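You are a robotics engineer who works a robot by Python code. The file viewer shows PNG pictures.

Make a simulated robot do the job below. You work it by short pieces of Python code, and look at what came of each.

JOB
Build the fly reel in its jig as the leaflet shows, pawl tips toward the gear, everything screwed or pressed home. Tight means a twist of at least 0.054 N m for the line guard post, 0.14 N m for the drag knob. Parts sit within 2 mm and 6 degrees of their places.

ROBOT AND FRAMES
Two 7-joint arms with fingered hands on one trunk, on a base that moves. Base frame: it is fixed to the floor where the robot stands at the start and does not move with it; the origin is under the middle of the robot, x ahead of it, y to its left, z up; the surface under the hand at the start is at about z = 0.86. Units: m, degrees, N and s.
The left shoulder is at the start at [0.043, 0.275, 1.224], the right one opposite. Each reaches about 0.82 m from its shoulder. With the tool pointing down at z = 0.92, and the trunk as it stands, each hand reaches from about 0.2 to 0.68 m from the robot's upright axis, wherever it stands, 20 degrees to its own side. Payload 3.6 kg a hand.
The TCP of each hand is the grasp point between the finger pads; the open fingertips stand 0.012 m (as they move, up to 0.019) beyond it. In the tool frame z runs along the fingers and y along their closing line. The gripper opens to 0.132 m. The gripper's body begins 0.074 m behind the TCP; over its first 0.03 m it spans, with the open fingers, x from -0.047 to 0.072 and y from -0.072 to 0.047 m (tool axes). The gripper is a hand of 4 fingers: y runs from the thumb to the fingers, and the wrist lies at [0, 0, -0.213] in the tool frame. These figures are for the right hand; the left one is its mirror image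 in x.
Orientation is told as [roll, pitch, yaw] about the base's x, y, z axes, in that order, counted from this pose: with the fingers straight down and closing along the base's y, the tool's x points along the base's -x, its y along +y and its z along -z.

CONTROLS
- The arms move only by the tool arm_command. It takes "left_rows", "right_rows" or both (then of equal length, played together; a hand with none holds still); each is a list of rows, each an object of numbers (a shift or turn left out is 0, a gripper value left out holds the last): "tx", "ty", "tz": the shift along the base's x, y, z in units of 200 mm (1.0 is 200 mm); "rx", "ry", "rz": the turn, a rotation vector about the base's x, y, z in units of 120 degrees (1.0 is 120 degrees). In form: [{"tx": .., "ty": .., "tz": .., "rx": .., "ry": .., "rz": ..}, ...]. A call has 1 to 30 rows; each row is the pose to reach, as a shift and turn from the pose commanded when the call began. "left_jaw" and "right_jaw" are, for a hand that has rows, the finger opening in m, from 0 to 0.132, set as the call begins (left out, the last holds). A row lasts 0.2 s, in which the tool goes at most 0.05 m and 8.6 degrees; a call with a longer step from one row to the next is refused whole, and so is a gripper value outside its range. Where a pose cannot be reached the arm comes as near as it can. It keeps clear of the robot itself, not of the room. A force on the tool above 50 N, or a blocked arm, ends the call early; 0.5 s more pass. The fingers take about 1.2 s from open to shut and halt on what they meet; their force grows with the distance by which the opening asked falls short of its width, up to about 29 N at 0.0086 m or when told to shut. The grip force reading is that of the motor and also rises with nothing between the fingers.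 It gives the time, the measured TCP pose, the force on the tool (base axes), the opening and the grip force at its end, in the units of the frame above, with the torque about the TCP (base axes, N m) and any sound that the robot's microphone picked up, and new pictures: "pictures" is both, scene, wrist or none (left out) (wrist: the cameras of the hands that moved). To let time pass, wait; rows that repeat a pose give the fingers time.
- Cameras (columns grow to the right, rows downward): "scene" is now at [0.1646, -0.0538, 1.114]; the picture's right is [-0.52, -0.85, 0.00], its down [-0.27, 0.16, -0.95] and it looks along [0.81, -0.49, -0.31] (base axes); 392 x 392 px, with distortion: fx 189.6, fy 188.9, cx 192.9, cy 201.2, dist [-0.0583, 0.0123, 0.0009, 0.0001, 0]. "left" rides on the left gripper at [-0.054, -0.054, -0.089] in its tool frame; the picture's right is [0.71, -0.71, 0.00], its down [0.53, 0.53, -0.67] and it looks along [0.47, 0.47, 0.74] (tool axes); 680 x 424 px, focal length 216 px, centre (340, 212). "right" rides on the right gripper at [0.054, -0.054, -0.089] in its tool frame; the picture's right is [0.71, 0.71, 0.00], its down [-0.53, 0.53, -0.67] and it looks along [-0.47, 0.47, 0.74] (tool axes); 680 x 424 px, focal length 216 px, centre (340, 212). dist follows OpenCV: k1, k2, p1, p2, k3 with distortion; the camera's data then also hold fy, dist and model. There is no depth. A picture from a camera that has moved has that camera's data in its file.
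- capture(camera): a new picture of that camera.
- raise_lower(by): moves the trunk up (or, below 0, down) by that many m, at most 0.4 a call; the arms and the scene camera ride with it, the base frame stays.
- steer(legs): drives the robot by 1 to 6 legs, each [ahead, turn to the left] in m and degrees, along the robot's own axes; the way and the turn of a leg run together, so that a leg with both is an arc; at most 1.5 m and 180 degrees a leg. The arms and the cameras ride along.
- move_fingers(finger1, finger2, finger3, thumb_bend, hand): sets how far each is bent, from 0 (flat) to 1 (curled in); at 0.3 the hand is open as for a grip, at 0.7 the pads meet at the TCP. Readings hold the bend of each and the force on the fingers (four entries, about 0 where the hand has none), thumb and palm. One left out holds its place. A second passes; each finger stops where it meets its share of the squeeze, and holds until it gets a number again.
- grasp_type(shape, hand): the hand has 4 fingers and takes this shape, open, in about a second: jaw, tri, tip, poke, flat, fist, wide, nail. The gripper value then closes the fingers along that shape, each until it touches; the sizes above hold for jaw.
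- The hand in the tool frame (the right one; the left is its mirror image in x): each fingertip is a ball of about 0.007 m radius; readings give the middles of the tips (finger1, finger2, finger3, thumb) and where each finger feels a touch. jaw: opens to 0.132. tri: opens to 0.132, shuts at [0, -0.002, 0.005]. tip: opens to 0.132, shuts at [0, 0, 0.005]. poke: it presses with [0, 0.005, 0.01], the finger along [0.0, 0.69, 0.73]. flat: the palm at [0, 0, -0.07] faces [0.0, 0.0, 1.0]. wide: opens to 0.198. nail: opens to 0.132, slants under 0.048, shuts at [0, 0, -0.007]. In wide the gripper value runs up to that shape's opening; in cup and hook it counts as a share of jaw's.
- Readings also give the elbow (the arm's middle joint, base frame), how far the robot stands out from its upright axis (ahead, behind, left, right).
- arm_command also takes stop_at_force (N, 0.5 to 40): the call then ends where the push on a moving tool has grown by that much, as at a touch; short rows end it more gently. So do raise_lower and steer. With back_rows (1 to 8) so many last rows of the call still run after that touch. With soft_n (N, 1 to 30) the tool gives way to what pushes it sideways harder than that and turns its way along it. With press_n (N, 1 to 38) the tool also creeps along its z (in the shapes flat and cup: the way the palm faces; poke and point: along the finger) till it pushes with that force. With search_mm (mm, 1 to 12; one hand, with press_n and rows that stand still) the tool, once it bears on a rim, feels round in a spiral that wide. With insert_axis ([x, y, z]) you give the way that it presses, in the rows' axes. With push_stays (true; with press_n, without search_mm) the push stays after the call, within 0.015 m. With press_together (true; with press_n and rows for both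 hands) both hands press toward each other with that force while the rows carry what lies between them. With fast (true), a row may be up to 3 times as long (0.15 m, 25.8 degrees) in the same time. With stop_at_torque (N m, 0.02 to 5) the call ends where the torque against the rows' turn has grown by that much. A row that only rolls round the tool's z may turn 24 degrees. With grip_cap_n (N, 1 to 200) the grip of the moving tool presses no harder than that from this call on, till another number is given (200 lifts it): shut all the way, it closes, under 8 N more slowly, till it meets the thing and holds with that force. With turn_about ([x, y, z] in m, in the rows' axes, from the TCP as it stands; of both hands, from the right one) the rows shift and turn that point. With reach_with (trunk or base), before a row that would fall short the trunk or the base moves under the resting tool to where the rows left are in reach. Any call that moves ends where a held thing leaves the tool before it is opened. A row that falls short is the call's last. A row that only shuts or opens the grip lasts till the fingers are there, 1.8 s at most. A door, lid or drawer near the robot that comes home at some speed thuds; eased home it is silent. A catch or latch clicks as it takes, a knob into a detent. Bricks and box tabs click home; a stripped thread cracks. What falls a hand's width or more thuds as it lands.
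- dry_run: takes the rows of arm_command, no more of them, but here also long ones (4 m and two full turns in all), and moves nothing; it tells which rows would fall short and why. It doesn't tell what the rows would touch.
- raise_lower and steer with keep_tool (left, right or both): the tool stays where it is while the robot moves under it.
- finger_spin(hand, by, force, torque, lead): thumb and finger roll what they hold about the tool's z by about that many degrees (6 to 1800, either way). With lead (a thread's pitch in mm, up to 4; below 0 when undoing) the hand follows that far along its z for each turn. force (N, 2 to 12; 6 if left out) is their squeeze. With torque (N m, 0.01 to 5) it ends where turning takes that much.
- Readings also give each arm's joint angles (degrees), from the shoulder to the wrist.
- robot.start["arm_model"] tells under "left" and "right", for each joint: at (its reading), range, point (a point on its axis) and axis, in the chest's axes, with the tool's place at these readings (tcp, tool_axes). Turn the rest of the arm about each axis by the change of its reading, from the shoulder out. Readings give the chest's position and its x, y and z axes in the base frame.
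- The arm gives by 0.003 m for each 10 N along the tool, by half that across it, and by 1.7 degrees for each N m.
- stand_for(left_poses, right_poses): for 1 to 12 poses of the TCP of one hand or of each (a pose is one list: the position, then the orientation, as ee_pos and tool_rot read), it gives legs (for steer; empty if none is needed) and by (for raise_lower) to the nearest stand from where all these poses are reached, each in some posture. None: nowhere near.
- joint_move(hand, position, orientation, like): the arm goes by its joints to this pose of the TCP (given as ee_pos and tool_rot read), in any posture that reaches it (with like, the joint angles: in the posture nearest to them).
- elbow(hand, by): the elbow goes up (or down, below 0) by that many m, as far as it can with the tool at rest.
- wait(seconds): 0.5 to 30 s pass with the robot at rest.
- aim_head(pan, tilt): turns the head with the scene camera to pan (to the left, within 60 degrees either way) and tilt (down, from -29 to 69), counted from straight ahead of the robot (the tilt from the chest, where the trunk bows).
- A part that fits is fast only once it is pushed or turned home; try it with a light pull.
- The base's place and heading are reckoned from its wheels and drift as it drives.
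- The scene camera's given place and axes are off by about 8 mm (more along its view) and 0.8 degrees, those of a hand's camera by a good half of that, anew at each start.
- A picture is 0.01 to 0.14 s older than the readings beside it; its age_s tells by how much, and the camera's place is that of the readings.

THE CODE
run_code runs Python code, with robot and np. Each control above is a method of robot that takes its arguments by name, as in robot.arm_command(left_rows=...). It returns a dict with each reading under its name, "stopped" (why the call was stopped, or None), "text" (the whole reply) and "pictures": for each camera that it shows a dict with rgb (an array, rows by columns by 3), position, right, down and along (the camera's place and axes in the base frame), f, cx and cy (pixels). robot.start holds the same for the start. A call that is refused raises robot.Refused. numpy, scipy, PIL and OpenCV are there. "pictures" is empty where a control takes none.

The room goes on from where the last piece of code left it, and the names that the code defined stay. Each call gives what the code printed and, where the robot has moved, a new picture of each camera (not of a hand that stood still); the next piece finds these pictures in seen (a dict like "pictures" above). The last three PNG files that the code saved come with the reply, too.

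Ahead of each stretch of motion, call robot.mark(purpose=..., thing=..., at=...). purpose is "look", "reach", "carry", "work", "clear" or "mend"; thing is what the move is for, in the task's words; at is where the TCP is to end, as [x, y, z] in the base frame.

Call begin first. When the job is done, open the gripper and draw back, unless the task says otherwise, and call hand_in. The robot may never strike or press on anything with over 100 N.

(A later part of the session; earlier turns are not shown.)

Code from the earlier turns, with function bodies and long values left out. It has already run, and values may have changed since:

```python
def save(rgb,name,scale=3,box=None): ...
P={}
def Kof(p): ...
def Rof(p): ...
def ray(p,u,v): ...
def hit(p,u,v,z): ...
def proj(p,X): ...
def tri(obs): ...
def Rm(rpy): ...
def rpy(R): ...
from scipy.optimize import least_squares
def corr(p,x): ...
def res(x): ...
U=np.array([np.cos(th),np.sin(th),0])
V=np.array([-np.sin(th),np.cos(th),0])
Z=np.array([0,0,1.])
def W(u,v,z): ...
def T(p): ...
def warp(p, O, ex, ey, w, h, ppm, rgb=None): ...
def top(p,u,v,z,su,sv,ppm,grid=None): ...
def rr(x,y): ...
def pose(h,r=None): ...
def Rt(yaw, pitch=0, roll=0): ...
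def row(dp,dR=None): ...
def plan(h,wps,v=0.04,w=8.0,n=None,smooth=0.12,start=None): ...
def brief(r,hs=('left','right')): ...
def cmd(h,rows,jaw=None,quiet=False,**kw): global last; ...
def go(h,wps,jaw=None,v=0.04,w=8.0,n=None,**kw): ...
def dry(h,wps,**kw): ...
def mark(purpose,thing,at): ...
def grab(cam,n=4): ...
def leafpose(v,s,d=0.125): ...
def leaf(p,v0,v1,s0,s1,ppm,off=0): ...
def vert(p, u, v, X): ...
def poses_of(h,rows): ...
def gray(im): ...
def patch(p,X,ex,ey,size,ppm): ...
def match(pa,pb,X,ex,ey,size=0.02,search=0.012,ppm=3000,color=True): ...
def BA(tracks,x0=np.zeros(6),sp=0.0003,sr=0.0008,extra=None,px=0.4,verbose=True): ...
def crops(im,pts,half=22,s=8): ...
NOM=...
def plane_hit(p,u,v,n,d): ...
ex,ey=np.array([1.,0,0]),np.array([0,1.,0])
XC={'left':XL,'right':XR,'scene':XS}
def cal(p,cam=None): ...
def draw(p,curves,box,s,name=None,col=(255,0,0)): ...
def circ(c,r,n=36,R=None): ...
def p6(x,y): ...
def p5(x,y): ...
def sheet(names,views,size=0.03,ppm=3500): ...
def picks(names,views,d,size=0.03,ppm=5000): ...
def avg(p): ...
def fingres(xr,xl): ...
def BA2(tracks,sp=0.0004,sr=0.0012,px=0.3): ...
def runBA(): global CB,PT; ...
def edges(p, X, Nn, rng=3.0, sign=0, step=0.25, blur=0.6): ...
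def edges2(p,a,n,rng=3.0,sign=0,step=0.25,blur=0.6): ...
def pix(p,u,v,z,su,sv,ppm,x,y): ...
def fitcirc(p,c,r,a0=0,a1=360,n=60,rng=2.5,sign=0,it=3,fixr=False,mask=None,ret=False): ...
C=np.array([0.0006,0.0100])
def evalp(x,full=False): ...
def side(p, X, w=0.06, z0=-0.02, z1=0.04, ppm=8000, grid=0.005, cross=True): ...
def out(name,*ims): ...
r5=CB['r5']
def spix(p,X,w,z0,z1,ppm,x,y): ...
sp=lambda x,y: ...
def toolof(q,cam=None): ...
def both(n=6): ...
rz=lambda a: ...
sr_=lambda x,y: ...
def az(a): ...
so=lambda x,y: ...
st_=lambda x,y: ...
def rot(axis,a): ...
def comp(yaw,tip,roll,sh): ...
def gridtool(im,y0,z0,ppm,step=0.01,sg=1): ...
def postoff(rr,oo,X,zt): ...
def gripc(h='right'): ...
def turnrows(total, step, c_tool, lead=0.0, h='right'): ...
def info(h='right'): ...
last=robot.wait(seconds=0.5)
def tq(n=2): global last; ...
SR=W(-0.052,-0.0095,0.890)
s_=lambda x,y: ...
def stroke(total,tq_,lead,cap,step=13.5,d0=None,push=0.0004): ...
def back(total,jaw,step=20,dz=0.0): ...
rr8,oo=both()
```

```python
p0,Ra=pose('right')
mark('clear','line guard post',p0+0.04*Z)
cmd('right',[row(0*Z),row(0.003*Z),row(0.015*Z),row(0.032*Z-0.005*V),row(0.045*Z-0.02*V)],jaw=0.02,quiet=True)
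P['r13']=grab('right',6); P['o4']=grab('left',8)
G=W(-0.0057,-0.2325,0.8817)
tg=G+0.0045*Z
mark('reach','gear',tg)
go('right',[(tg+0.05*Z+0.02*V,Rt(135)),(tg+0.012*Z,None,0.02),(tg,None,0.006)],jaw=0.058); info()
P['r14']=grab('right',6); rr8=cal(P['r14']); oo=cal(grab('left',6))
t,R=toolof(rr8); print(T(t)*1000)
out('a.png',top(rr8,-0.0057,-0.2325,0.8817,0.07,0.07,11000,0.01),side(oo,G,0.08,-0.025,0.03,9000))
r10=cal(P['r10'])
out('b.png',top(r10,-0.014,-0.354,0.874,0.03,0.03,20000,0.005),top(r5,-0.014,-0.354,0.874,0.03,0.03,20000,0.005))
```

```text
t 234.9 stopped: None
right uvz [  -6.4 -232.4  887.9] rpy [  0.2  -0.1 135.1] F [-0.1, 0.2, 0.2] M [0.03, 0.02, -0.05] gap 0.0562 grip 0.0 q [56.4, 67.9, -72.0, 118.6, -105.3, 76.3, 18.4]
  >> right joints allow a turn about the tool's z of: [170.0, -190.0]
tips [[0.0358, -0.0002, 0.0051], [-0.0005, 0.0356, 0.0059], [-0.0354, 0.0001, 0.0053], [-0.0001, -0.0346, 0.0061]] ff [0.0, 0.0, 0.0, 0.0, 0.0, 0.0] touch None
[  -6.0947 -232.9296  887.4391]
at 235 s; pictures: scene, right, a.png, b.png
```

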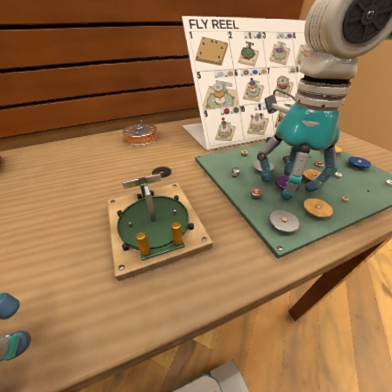

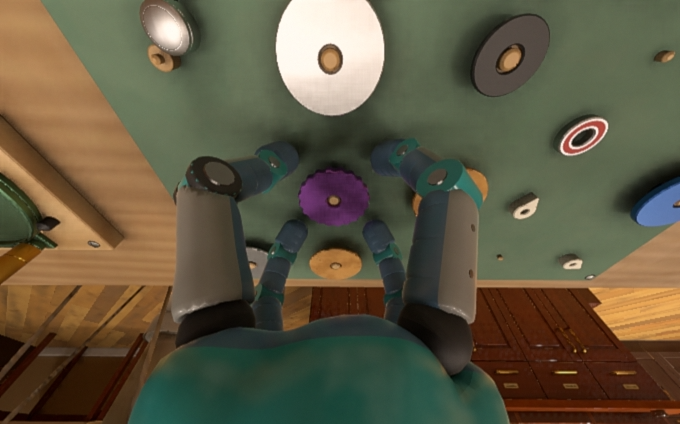

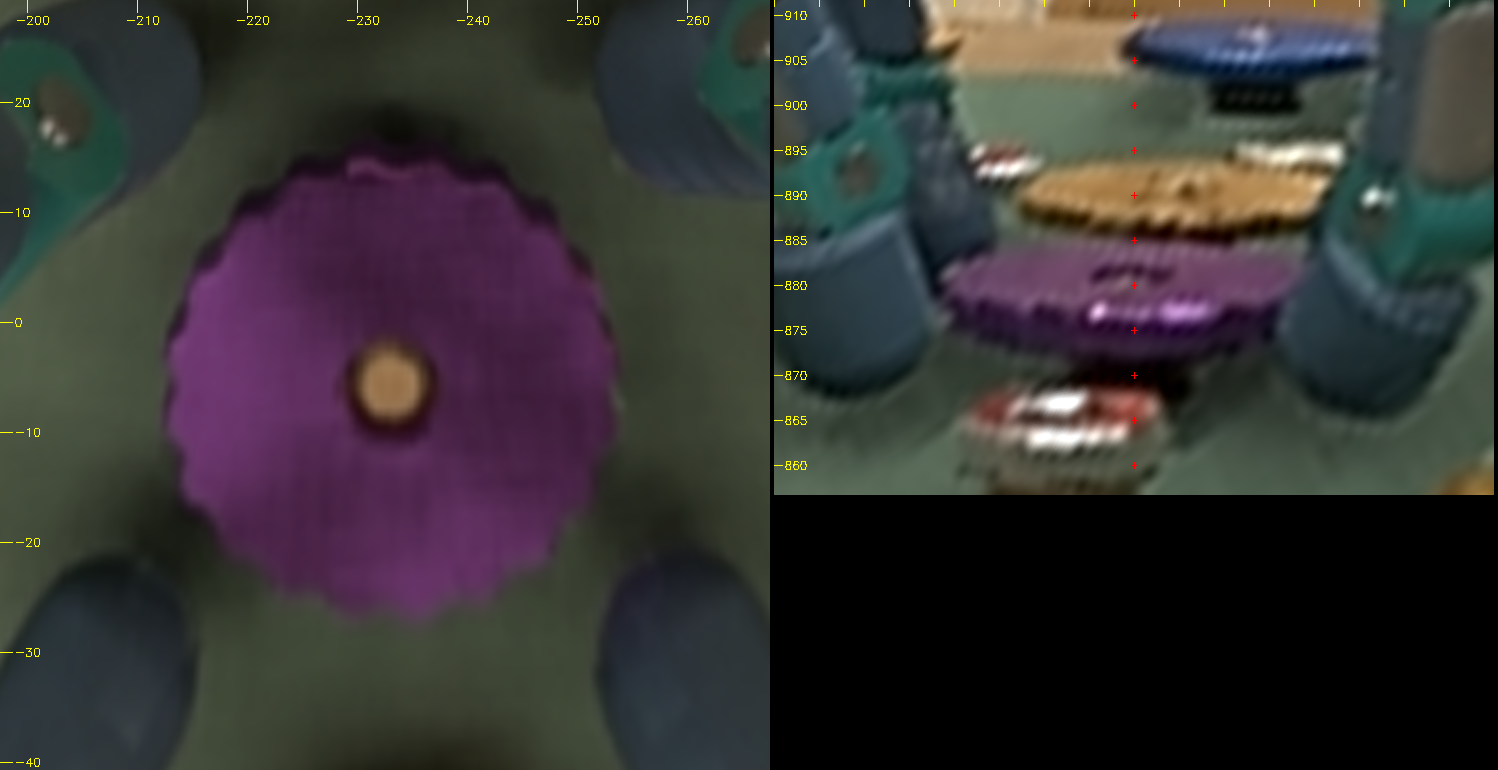

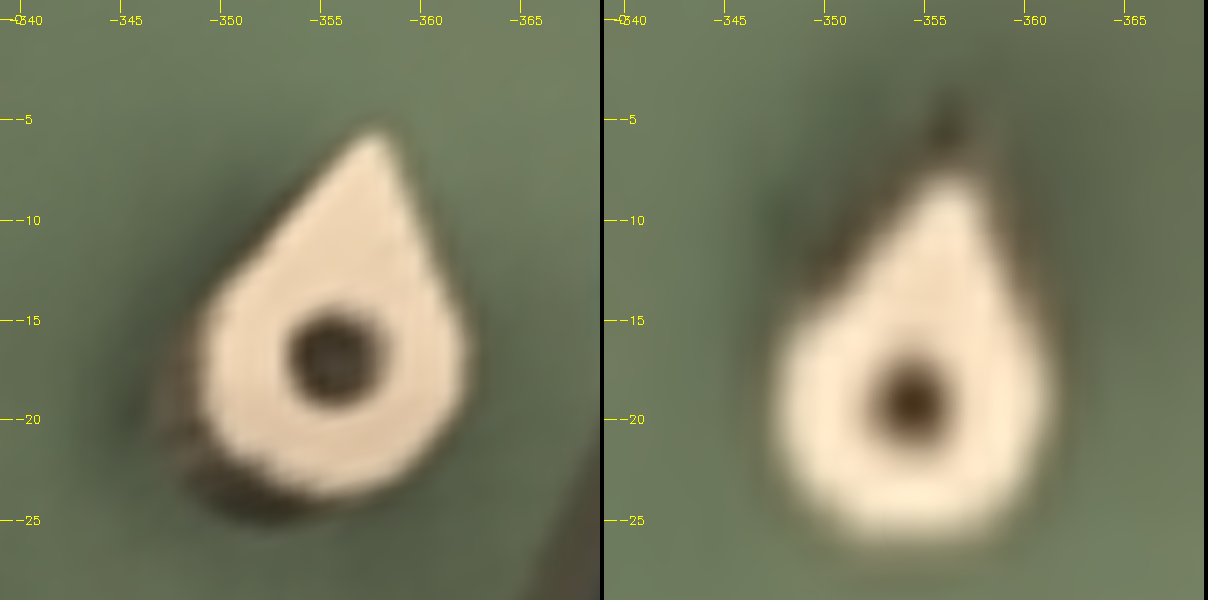

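```python
def close(cap,**kw):
    cmd('right',[row(0*Z)],jaw=0.0,grip_cap_n=cap,**kw); info()
cmd('right',[row(-0.0018*Z)],quiet=True)
close(8)
P['r15']=grab('right',6); zpick=pose('right')[0][2]
save(P['r15']['rgb'],'a.png',7,(270,140,400,260))
```

```text
t 236.7 stopped: None
right uvz [  -4.9 -233.1  885.6] rpy [  0.1  -0.1 135.1] F [0.3, 1.4, 0.1] M [-0.01, 0.02, 0.01] gap 0.0338 grip 7.9 q [56.2, 67.6, -72.1, 118.3, -105.6, 76.2, 18.4]
  >> right joints allow a turn about the tool's z of: [170.0, -190.0]
tips [[0.0247, -0.0004, 0.0041], [0.0007, 0.0275, 0.0066], [-0.0259, 0.0005, 0.0052], [-0.0001, -0.0245, 0.0064]] ff [3.6, 4.6, 4.1, 0.0, 5.6, 0.0] touch [[0.0196, 0.0015, 0.005], [0.001, 0.0225, 0.0065], [-0.0219, -0.0014, 0.0058], [-0.0013, -0.0186, 0.0056]]
at 237 s; pictures: scene, right, a.png
```

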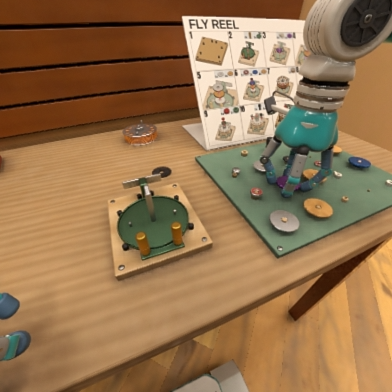

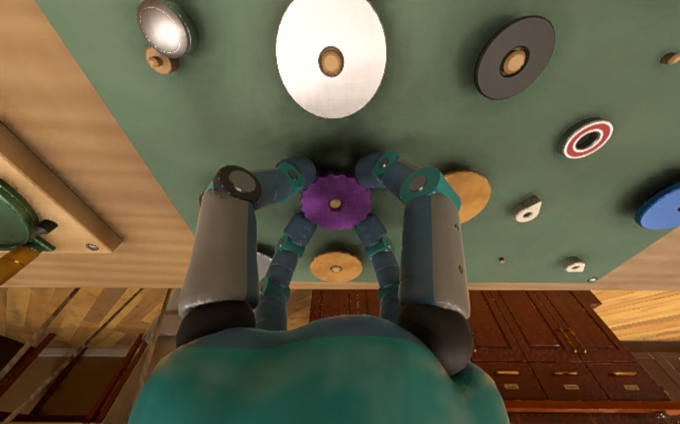

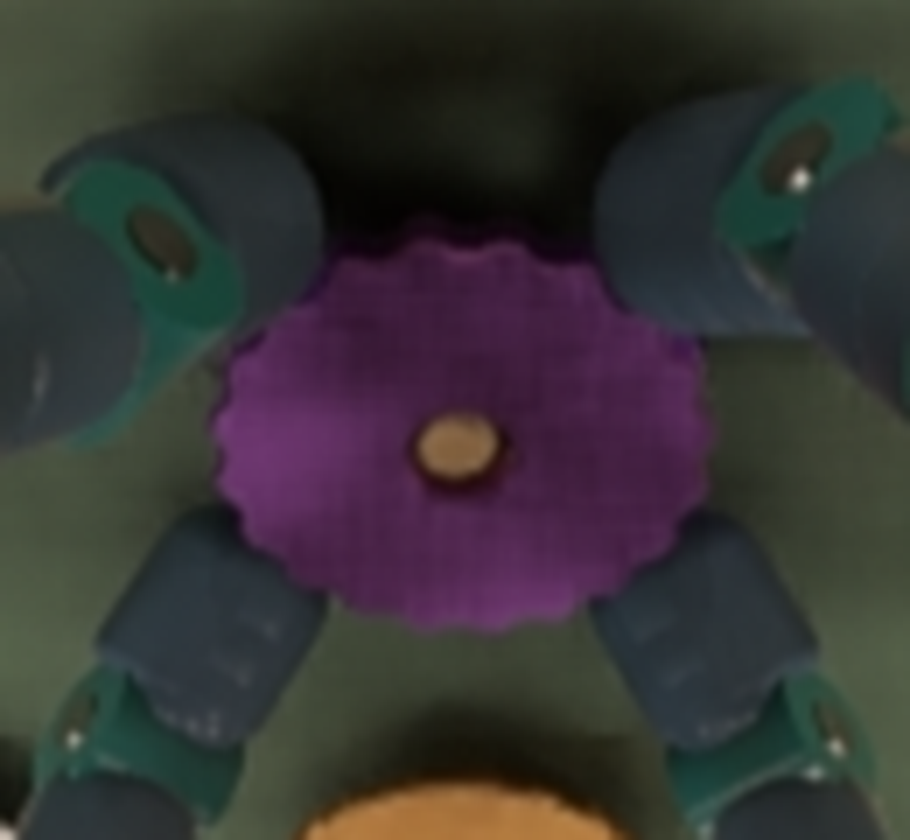

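```python
r13=cal(P['r13'])
c_,r_,e=fitcirc(r13,W(-0.0003,0.0105,0.8795),0.0499,np.r_[20:140:4,-70:-20:4],sign=1,rng=2); print('rim',T(c_)*1000,r_*1000,e)
SP=np.array([c_[0],c_[1],0.9397])
def carry(tg,Rn=None,zt=0.965,thing='',lift=0.012):
    p0,Ra=pose('right'); dirn=(tg-p0)*[1,1,0]; L=np.linalg.norm(dirn); dirn/=L
    a=p0+lift*Z; b=p0+0.025*dirn; b[2]=max(p0[2]+0.045,zt-0.03); c=tg-0.06*dirn; c[2]=zt; d=tg.copy(); d[2]=max(zt-0.003,tg[2]+0.004)
    go('right',[(a,None,0.006),(b,None,0.025),(c,Rn),(d,None,0.022),(tg,None,0.005)],v=0.042); info()
tg=SP+0.0128*Z-pose('right')[1]@gripc()
mark('carry','gear',SP-0.053*Z)
carry(tg)
rr8,oo=both(); P['r16']=rr8
out('a.png',side(rr8,SP,0.07,-0.075,0.035,9000),side(oo,SP,0.08,-0.035,0.03,10000))
```

```text
rim [  0.4074  10.1259 879.5   ] 50.72003102194483 0.04685553242706614
t 239.7 stopped: None
right uvz [  0.   11.2 951.2] rpy [  0.1  -0.1 135.1] F [1.4, -0.5, 0.5] M [0.02, 0.0, 0.0] gap 0.0342 grip 7.5 q [75.7, 29.2, -72.4, 104.2, -100.7, 90.0, 43.4]
  >> right joints allow a turn about the tool's z of: [130.0, -210.0]
tips [[0.024, 0.0001, 0.0045], [0.0, 0.0256, 0.0064], [-0.0254, -0.0007, 0.0052], [-0.0001, -0.0236, 0.006]] ff [7.0, 8.2, 7.6, 0.1, 9.0, 0.1] touch [[0.0205, 0.0017, 0.005], [0.0005, 0.0216, 0.0049], [-0.0224, -0.0006, 0.0044], [-0.0007, -0.0187, 0.0059]]
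at 240 s; pictures: scene, right, a.png
```

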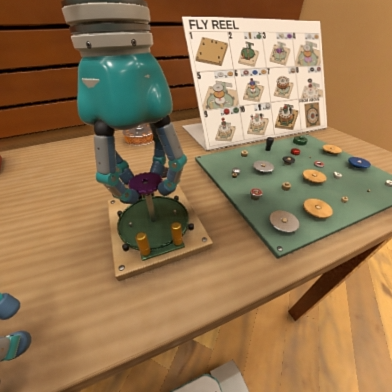

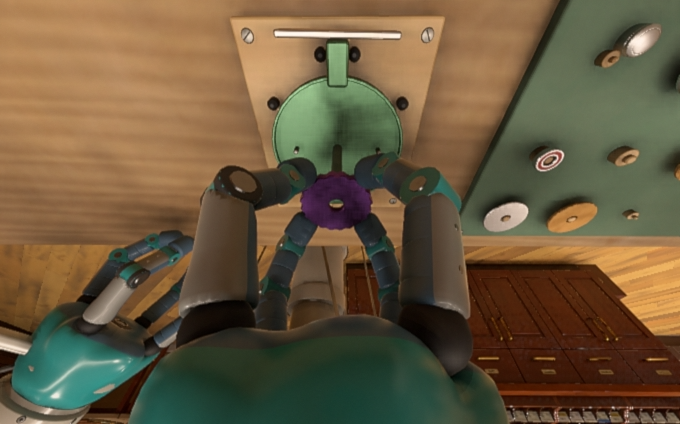

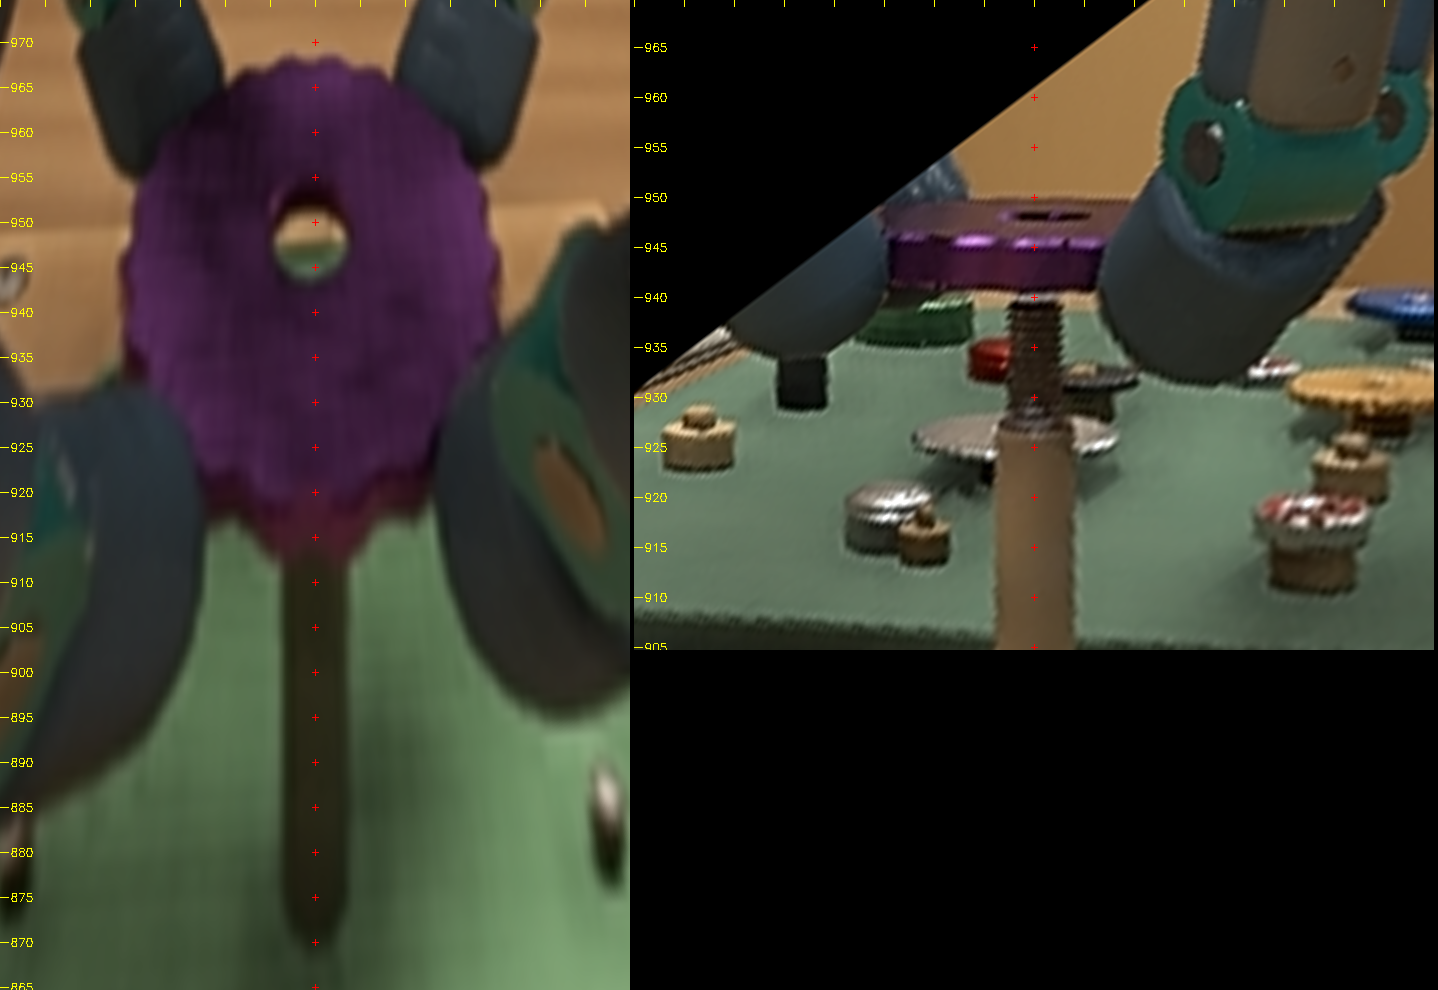

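```python
def lower(d,depth,f=3.0,first=0.002):
    zs=[0.0005,first]+list(np.linspace(first,depth,int(np.ceil((depth-first)/0.005))+1)[1:])
    cmd('right',[row(d-z*Z) for z in zs],stop_at_force=f); info()
lower(0.001*U+0.0005*V,0.066)
rr8,oo=both()
out('a.png',top(rr8,0,0.01,0.883,0.1,0.1,6500,0.01),side(oo,W(0.0003,0.0103,0.89),0.09,-0.03,0.035,9000))
```

```text
t 241.5 stopped: stopped in row 7 (right hand): the force on the tool changed by as much as was asked; the commanded pose now lies on the row's line, as far along as the tool got
right uvz [  2.1  12.4 934.7] rpy [  0.2  -0.1 135.1] F [-0.7, 0.4, -0.1] M [0.01, 0.02, 0.01] gap 0.034 grip 7.6 q [74.4, 28.5, -73.8, 103.0, -102.5, 88.6, 42.7]
  >> right joints allow a turn about the tool's z of: [140.0, -210.0]
  >> stopped in row 7 (right hand): the force on the tool changed by as much as was asked; the commanded pose now lies on the row's line, as far along as the tool got
tips [[0.024, 0.0001, 0.0045], [-0.0001, 0.0264, 0.0054], [-0.0254, -0.0007, 0.0052], [-0.0001, -0.0236, 0.006]] ff [7.4, 8.0, 7.8, 0.0, 8.7, 0.0] touch [[0.0204, 0.0012, 0.005], [0.0012, 0.0218, 0.0049], [-0.0215, -0.0012, 0.0049], [-0.0015, -0.0194, 0.0061]]
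at 242 s; pictures: scene, right, a.png
```

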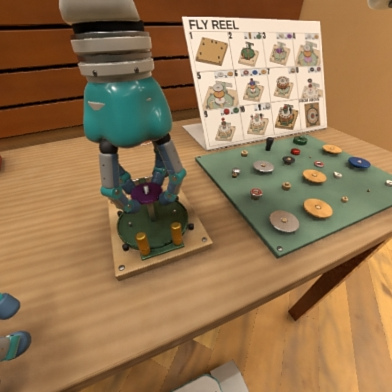

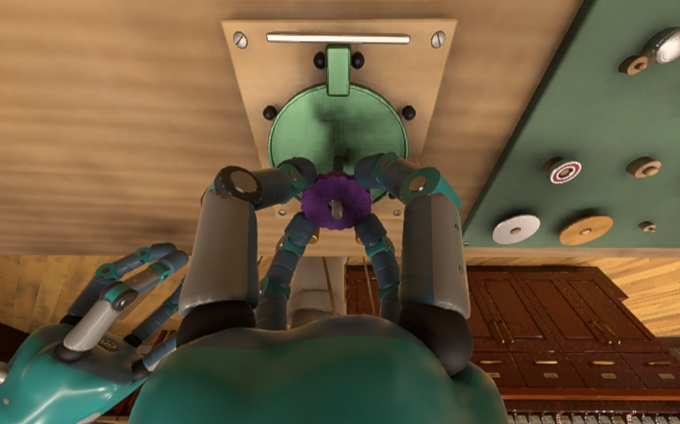

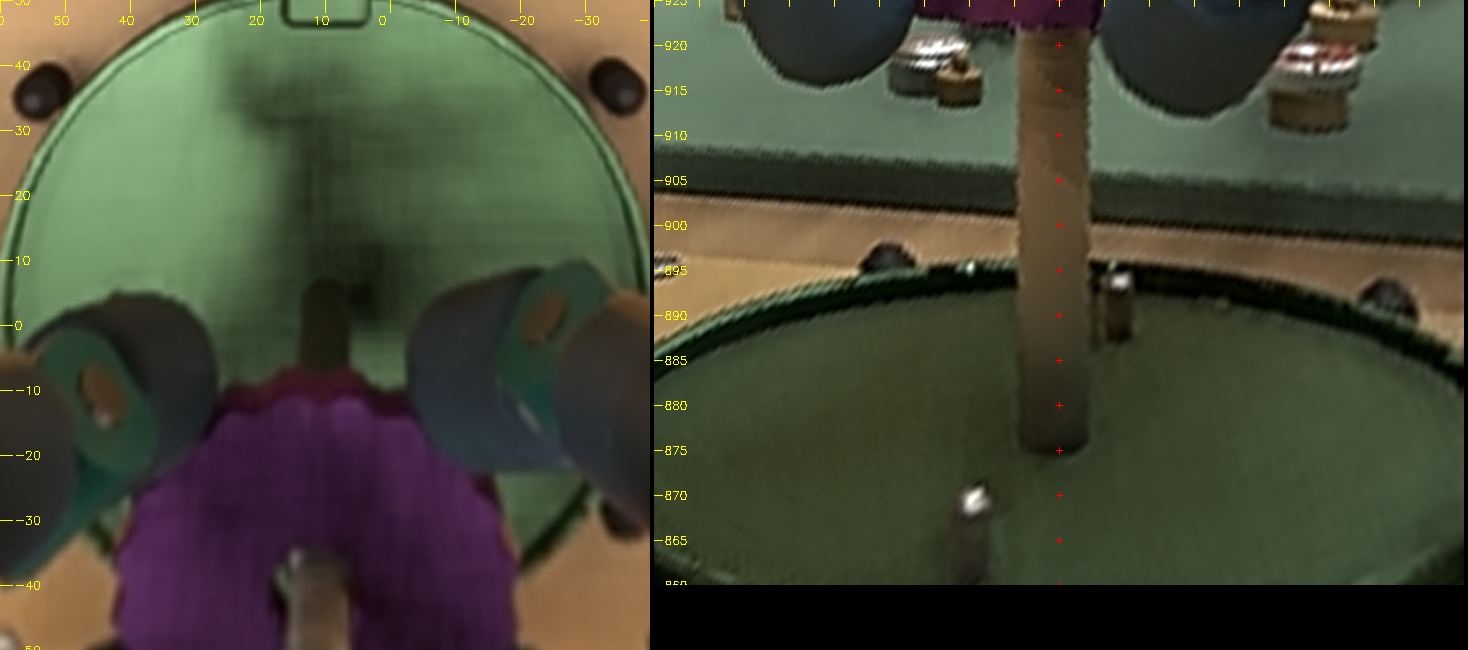

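```python
X=W(0.0008,0.0101,0.9315)
out('a.png',side(rr8,X,0.03,-0.017,0.015,22000,0.002),side(oo,X,0.03,-0.017,0.015,22000,0.002))
```

```text
at 242 s; pictures: a.png
```

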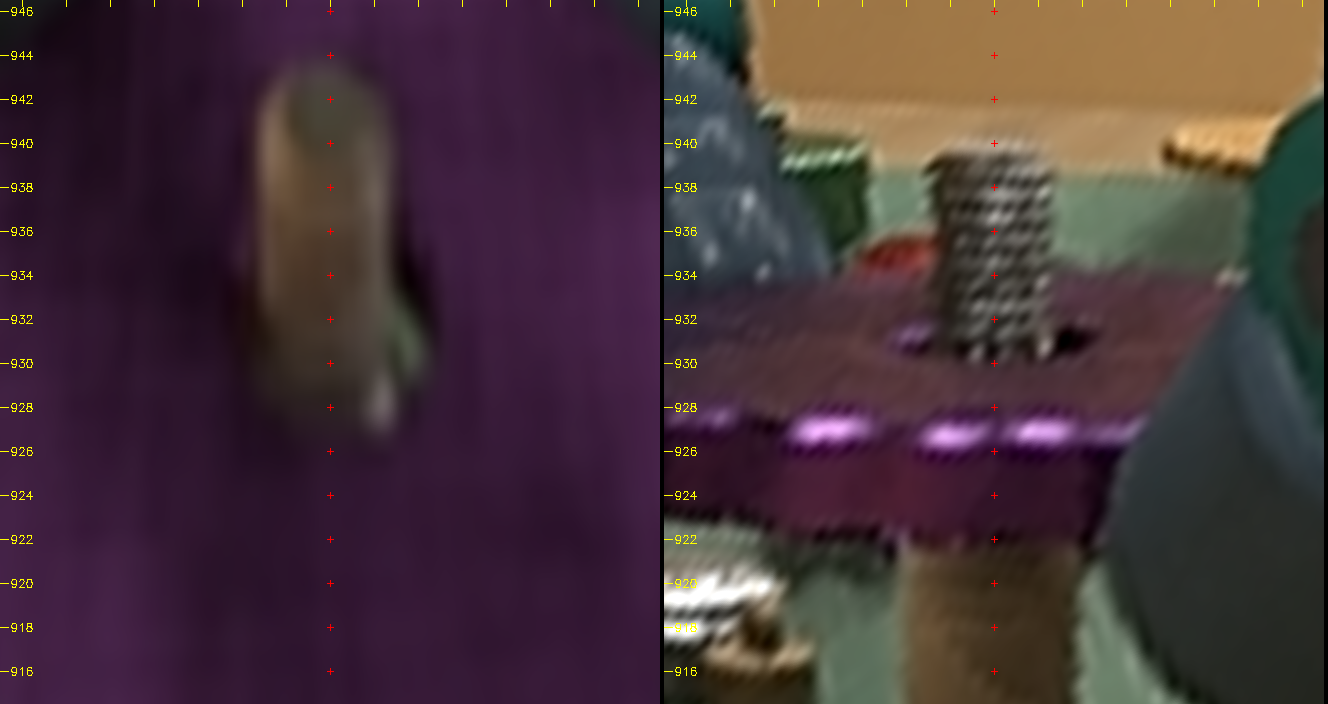

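```python
lower(0.0004*U-0.0007*V,0.050,f=4.0,first=0.001)
rr8,oo=both()
out('a.png',top(rr8,0,0.01,0.883,0.1,0.1,6500,0.01),side(oo,W(0.0003,0.0103,0.89),0.09,-0.03,0.045,9000))
```

```text
t 244.5 stopped: stopped in row 12 (right hand): the force on the tool changed by as much as was asked; the commanded pose now lies on the row's line, as far along as the tool got
right uvz [  2.5  11.  890.8] rpy [  0.1  -0.1 135.1] F [-0.2, 0.3, 1.5] M [0.03, -0.06, 0.0] gap 0.034 grip 8.3 q [70.8, 27.0, -77.1, 100.1, -106.9, 84.9, 41.3]
  >> right joints allow a turn about the tool's z of: [150.0, -210.0]
  >> stopped in row 12 (right hand): the force on the tool changed by as much as was asked; the commanded pose now lies on the row's line, as far along as the tool got
tips [[0.024, 0.0001, 0.0045], [-0.0001, 0.0264, 0.0054], [-0.0254, -0.0007, 0.0052], [-0.0001, -0.0236, 0.006]] ff [7.2, 8.5, 7.7, 0.1, 11.0, 0.0] touch [[0.0192, 0.0009, 0.0053], [0.0022, 0.0218, 0.0049], [-0.0215, -0.0013, 0.0057], [-0.0005, -0.0192, 0.0078]]
at 245 s; pictures: scene, right, a.png
```

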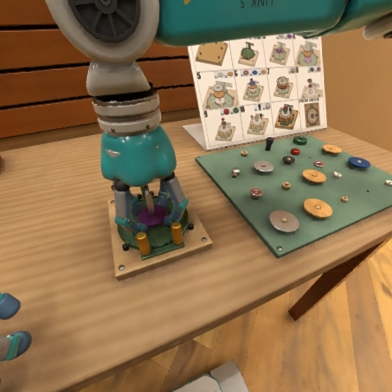

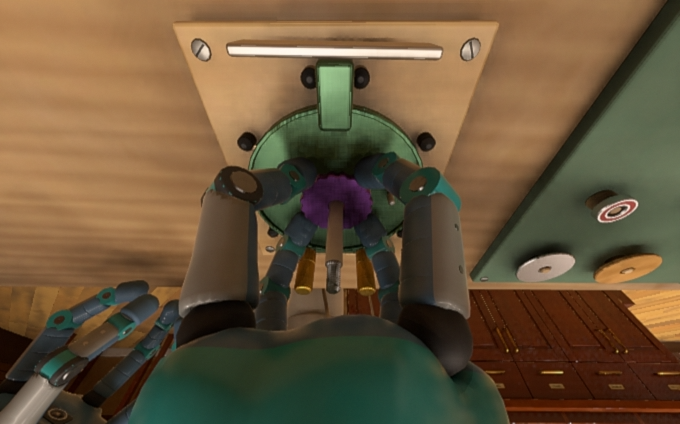

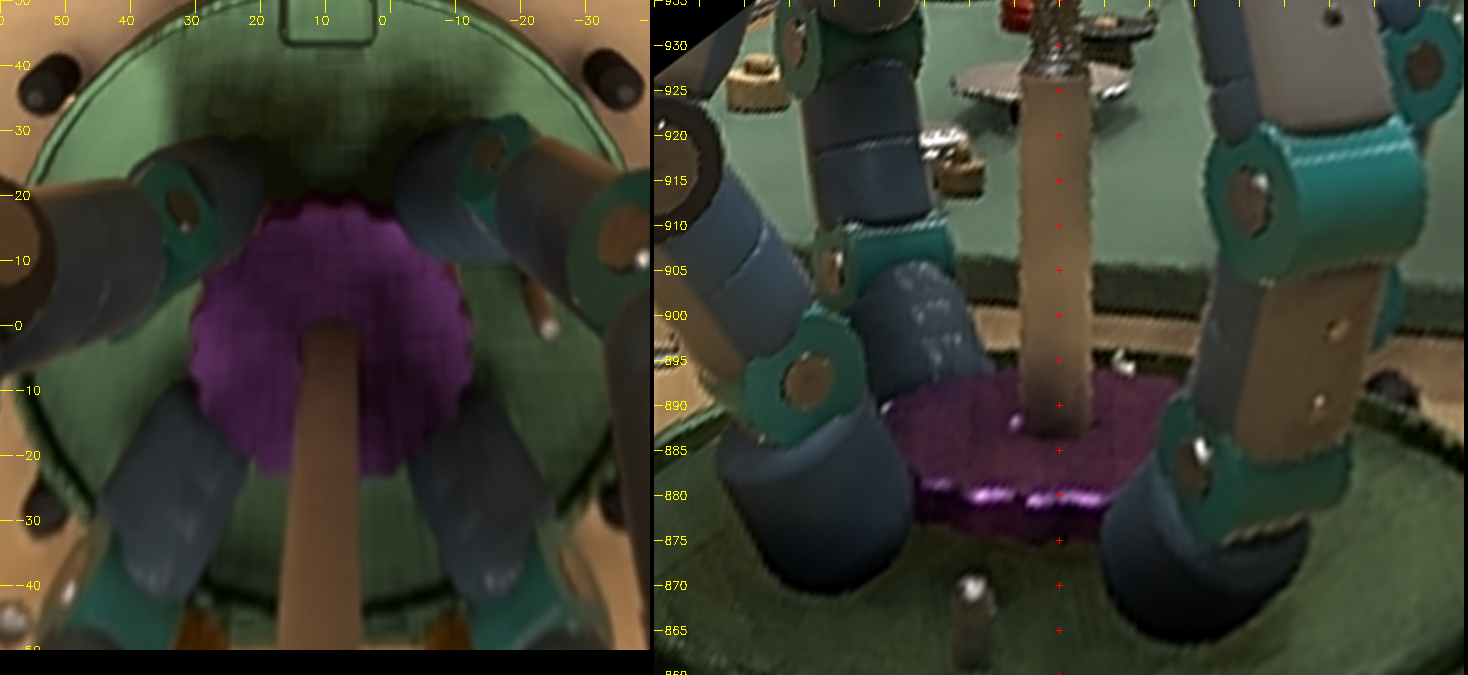

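```python
def release(jaw,ztop=0.962,thing='',wait=2,**kw):
    p0,Ra=pose('right'); H=ztop-p0[2]
    mark('clear',thing,p0+H*Z)
    zs=[0.0007]*wait+[0.004]+list(np.linspace(0.004,H,int(np.ceil((H-0.004)/0.025))+1)[1:])
    cmd('right',[row(z*Z) for z in zs],jaw=jaw,**kw)
release(0.05,thing='gear')
rr8,oo=both(8); P['r17']=rr8; P['o5']=oo
out('a.png',top(rr8,0,0.01,0.881,0.13,0.13,5500,0.01),side(oo,W(0.0003,0.0103,0.89),0.09,-0.03,0.045,9000))
r14=cal(P['r14'])
PBp=W(-0.074,-0.4355,0.881)
out('b.png',*[top(p,-0.074,-0.4355,0.883,0.03,0.03,15000,0.005) for p in (r5,r10,cal(P['r11']))])
out('c.png',*[side(p,W(-0.074,-0.4355,0.88),0.03,-0.015,0.015,15000,0.005) for p in (r10,r14)],side(r14,W(-0.0165,-0.355,0.875),0.03,-0.015,0.015,15000,0.005))
```

```text
t 247.0 stopped: None
right uvz [  3.1  12.4 961.9] rpy [  0.2  -0.1 135.1] F [-0.2, 0.2, -0.7] M [0.02, 0.02, 0.0] gap 0.0498 grip 0.0 q [76.7, 29.4, -71.6, 103.9, -99.5, 90.7, 43.2]
  >> right joints allow a turn about the tool's z of: [130.0, -210.0]
at 247 s; pictures: scene, right, a.png, b.png, c.png
```

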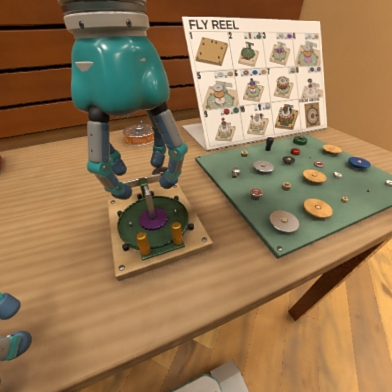

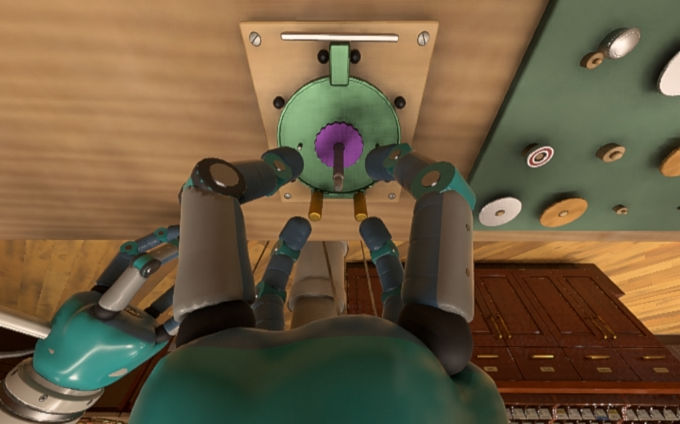

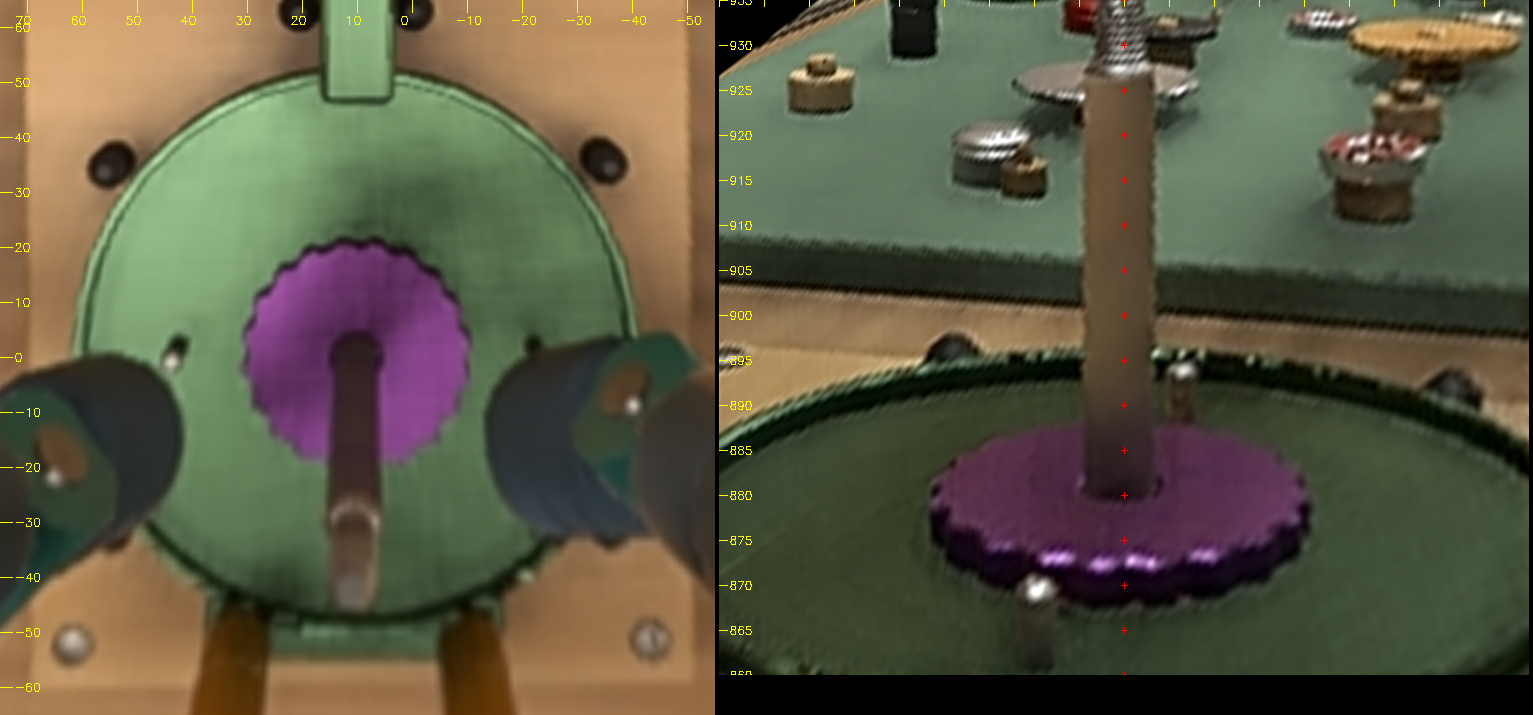

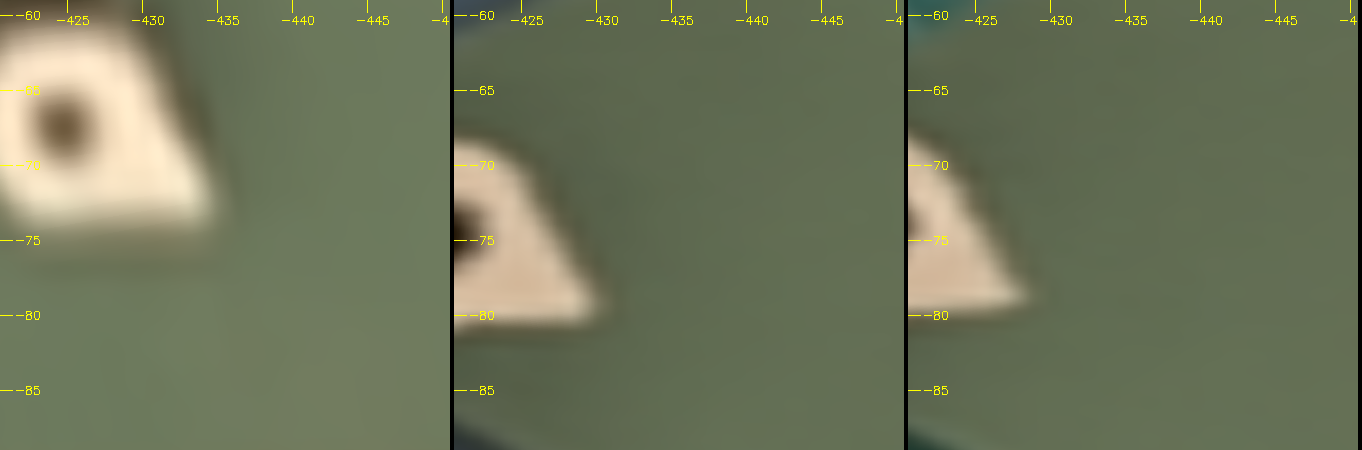

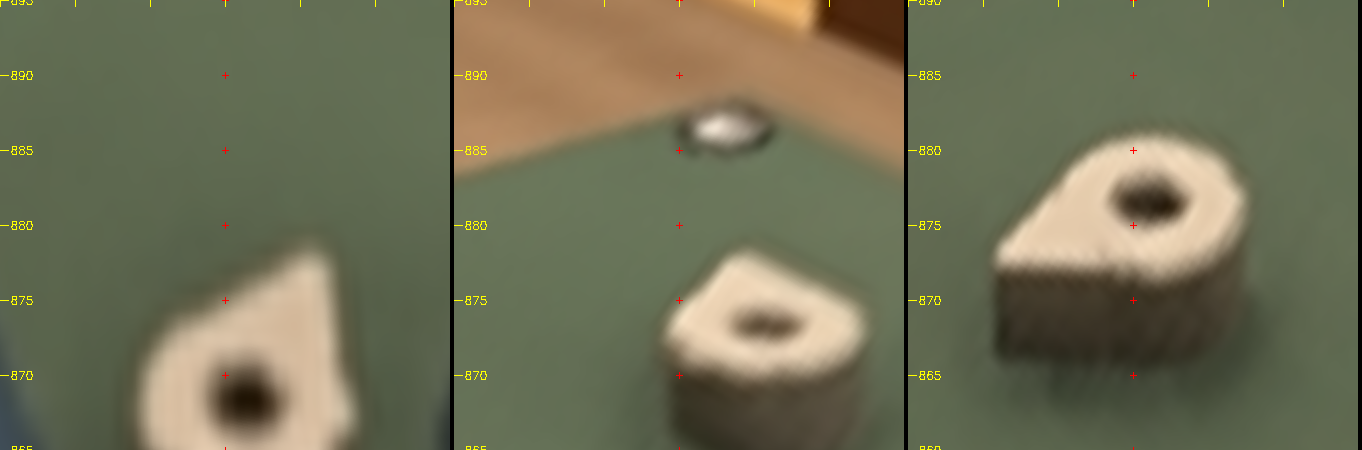

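```python
r11=cal(P['r11'])
def sp2(p,X,x,y): return spix(p,X,0.03,-0.015,0.015,15000,x,y)
A_h,e=tri([(r10,*pix(r10,-0.014,-0.354,0.874,0.03,0.03,20000,336,358)),(r5,*pix(r5,-0.014,-0.354,0.874,0.03,0.03,20000,308,405)),(r14,*sp2(r14,W(-0.0165,-0.355,0.875),241,201))]);print(T(A_h)*1000,e)
B_h,e=tri([(r10,*sp2(r10,W(-0.074,-0.4355,0.88),247,398)),(r5,*pix(r5,-0.074,-0.4355,0.883,0.03,0.03,15000,63,128)),(r14,*sp2(r14,W(-0.074,-0.4355,0.88),313,325))]);print(T(B_h)*1000,e)
mark('reach','pawl',A_h+0.003*Z)
last=robot.grasp_type(shape='nail',hand='right'); print(last['right_fingertips'],last['right_finger_gap'])
# pawl A: tip azimuth 350 -> 270 in place (turn -80); hand yaw 70 there means 150 here
p0,Ra=pose('right'); tg=A_h+0.040*Z
go('right',[(p0-0.04*V+0.005*Z,None),(tg+0.025*Z+0.03*V,Rt(150)),(tg,None,0.02)],jaw=0.024); info()
rr8=cal(grab('right',8)); P['r18']=rr8
q_=dict(corr(NOM['right'],XC['right'])); q_['rgb']=rr8['rgb']
B=gridtool(warp(q_,np.array([0.0105,-0.07,-0.06]),ey,np.array([0,0,1.]),0.075,0.08,7000),-0.07,-0.06,7000)
out('a.png',B,top(rr8,*T(A_h),0.04,0.04,14000,0.005))
```

```text
[ -17.6552 -354.6657  876.1965] [array([ 0.2, -0.1]), array([0.1, 0.1]), array([-0.2, -0.1])]
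[ -74.9197 -426.9359  876.1952] [array([ 0.2, -0.3]), array([0.2, 0.1]), array([-0.1,  0.2])]
[[0.0897, 0.0002, -0.0041], [-0.0001, 0.071, 0.0053], [-0.0911, -0.0003, -0.0052], [0.0007, -0.0717, 0.0061]] 0.1306
t 250.6 stopped: None
right uvz [ -18.2 -355.7  918.3] rpy [ -0.4   0.1 150.1] F [0.2, -0.2, 0.0] M [0.0, 0.03, 0.03] gap 0.0238 grip 0.1 q [50.1, 87.9, -67.2, 117.6, -95.9, 69.5, -17.4]
  >> right joints allow a turn about the tool's z of: [190.0, -150.0]
tips [[0.0936, 0.0009, -0.0078], [0.0002, 0.0153, -0.008], [-0.0944, 0.0003, -0.0073], [0.0005, -0.0187, -0.008]] ff [0.0, 0.1, 0.0, 0.0, 0.0, 0.0] touch None
at 251 s; pictures: scene, right, a.png
```

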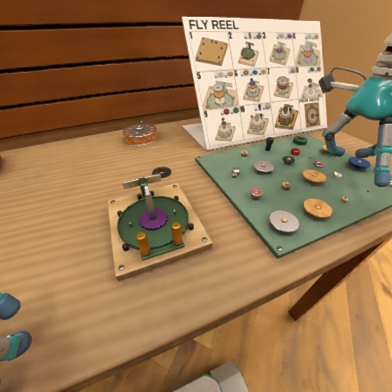

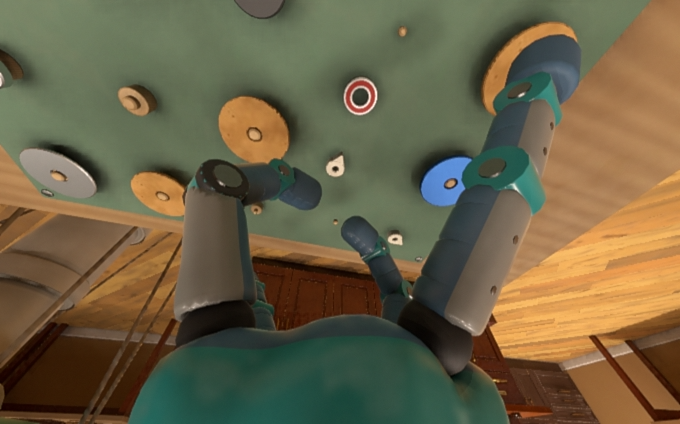

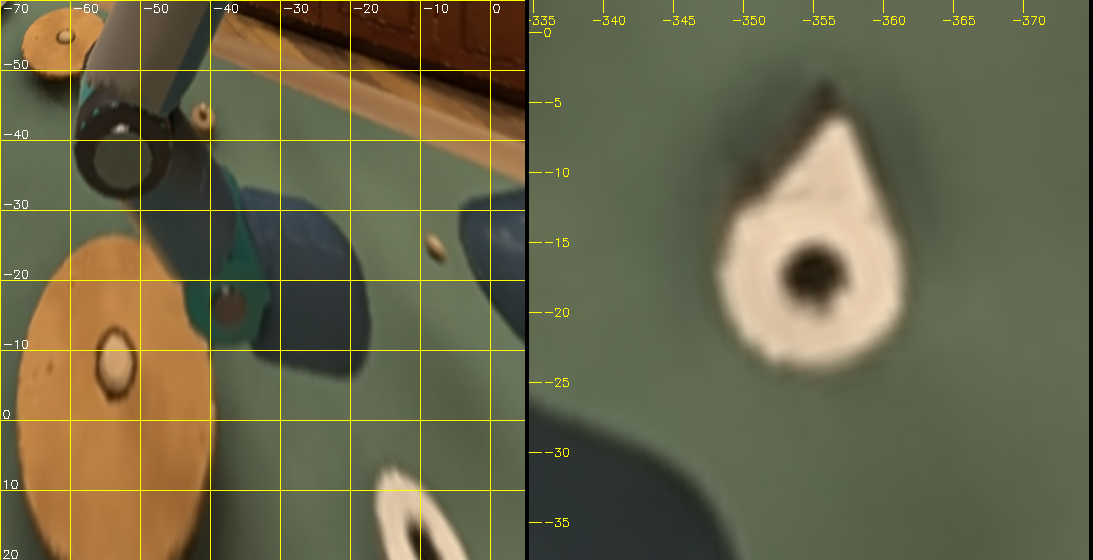

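```python
last=robot.grasp_type(shape='jaw',hand='right')
tg=A_h+0.012*Z
go('right',[(tg+0.022*Z,Rt(42)),(tg,Rt(36.5),0.008)],jaw=0.026,w=8.3); info()
rr8=cal(grab('right',8)); P['r19']=rr8
def pawlfit(p,c,a,show=True):
    # outline of the top face: circle r=6.5 with tangents to a tip 11.6 away
    def model(x):
        an=np.radians(np.r_[60:301:10]); P2=[np.c_[6.5*np.cos(an),6.5*np.sin(an)]]; N2=[np.c_[np.cos(an),np.sin(an)]]
        for s in (1,-1):
            n_=np.array([np.cos(np.radians(57)),s*np.sin(np.radians(57))]); tp=np.array([6.5/np.cos(np.radians(57)),0])
            f=np.linspace(0.1,0.85,10)[:,None]; P2.append(6.5*n_*(1-f)+tp*f); N2.append(np.tile(n_,(10,1)))
        P2=np.vstack(P2)*1e-3*x[3];N2=np.vstack(N2); B=np.array([az(x[2]),az(x[2]+90)])
        return c+x[0]*1e-3*U+x[1]*1e-3*V+P2@B,N2@B
    x=np.array([0,0,a,1.])
    for it in range(5):
        X,Nn=model(x); q_,n_,g=edges(p,X,Nn,2.5 if it<3 else 1.5,-1); ok=g>0.4*np.percentile(g,70)
        o=least_squares(lambda y:np.r_[((proj(p,model(y)[0])-q_)*n_).sum(1)[ok],(y[3]-1)/0.03*0.3],x,loss='cauchy',f_scale=0.25); x=o.x
    cc=c+x[0]*1e-3*U+x[1]*1e-3*V
    print('pawl',T(cc)*1000,'az',round(x[2],1),'scale',round(x[3],3),'n',ok.sum(),'res',round(np.median(abs(o.fun)),2))
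    return cc,x[2],model(x)[0]
cA,aA,M=pawlfit(rr8,A_h,-8.5); t,R=toolof(rr8); print(T(t)*1000)
draw(rr8,[M],(295,160,375,235),11,'a.png');
```

```text
t 255.2 stopped: None
right uvz [ -16.8 -353.4  886.7] rpy [ 0.4  0.2 36.3] F [0.7, 0.4, 0.1] M [0.04, -0.03, -0.03] gap 0.0265 grip 0.0 q [46.4, 83.9, -67.2, 114.5, -99.7, 68.1, 96.6]
  >> right joints allow a turn about the tool's z of: [70.0, -270.0]
tips [[0.0199, 0.0005, 0.0056], [0.0002, 0.019, 0.0052], [-0.0188, -0.0005, 0.0049], [-0.0004, -0.0195, 0.0053]] ff [0.1, 0.1, 0.1, 0.1, 0.0, 0.1] touch None
pawl [ -18.7901 -354.3885  876.1965] az -8.4 scale 0.994 n 45 res 0.1
[ -16.4058 -353.1702  886.3043]
at 255 s; pictures: scene, right, a.png
```

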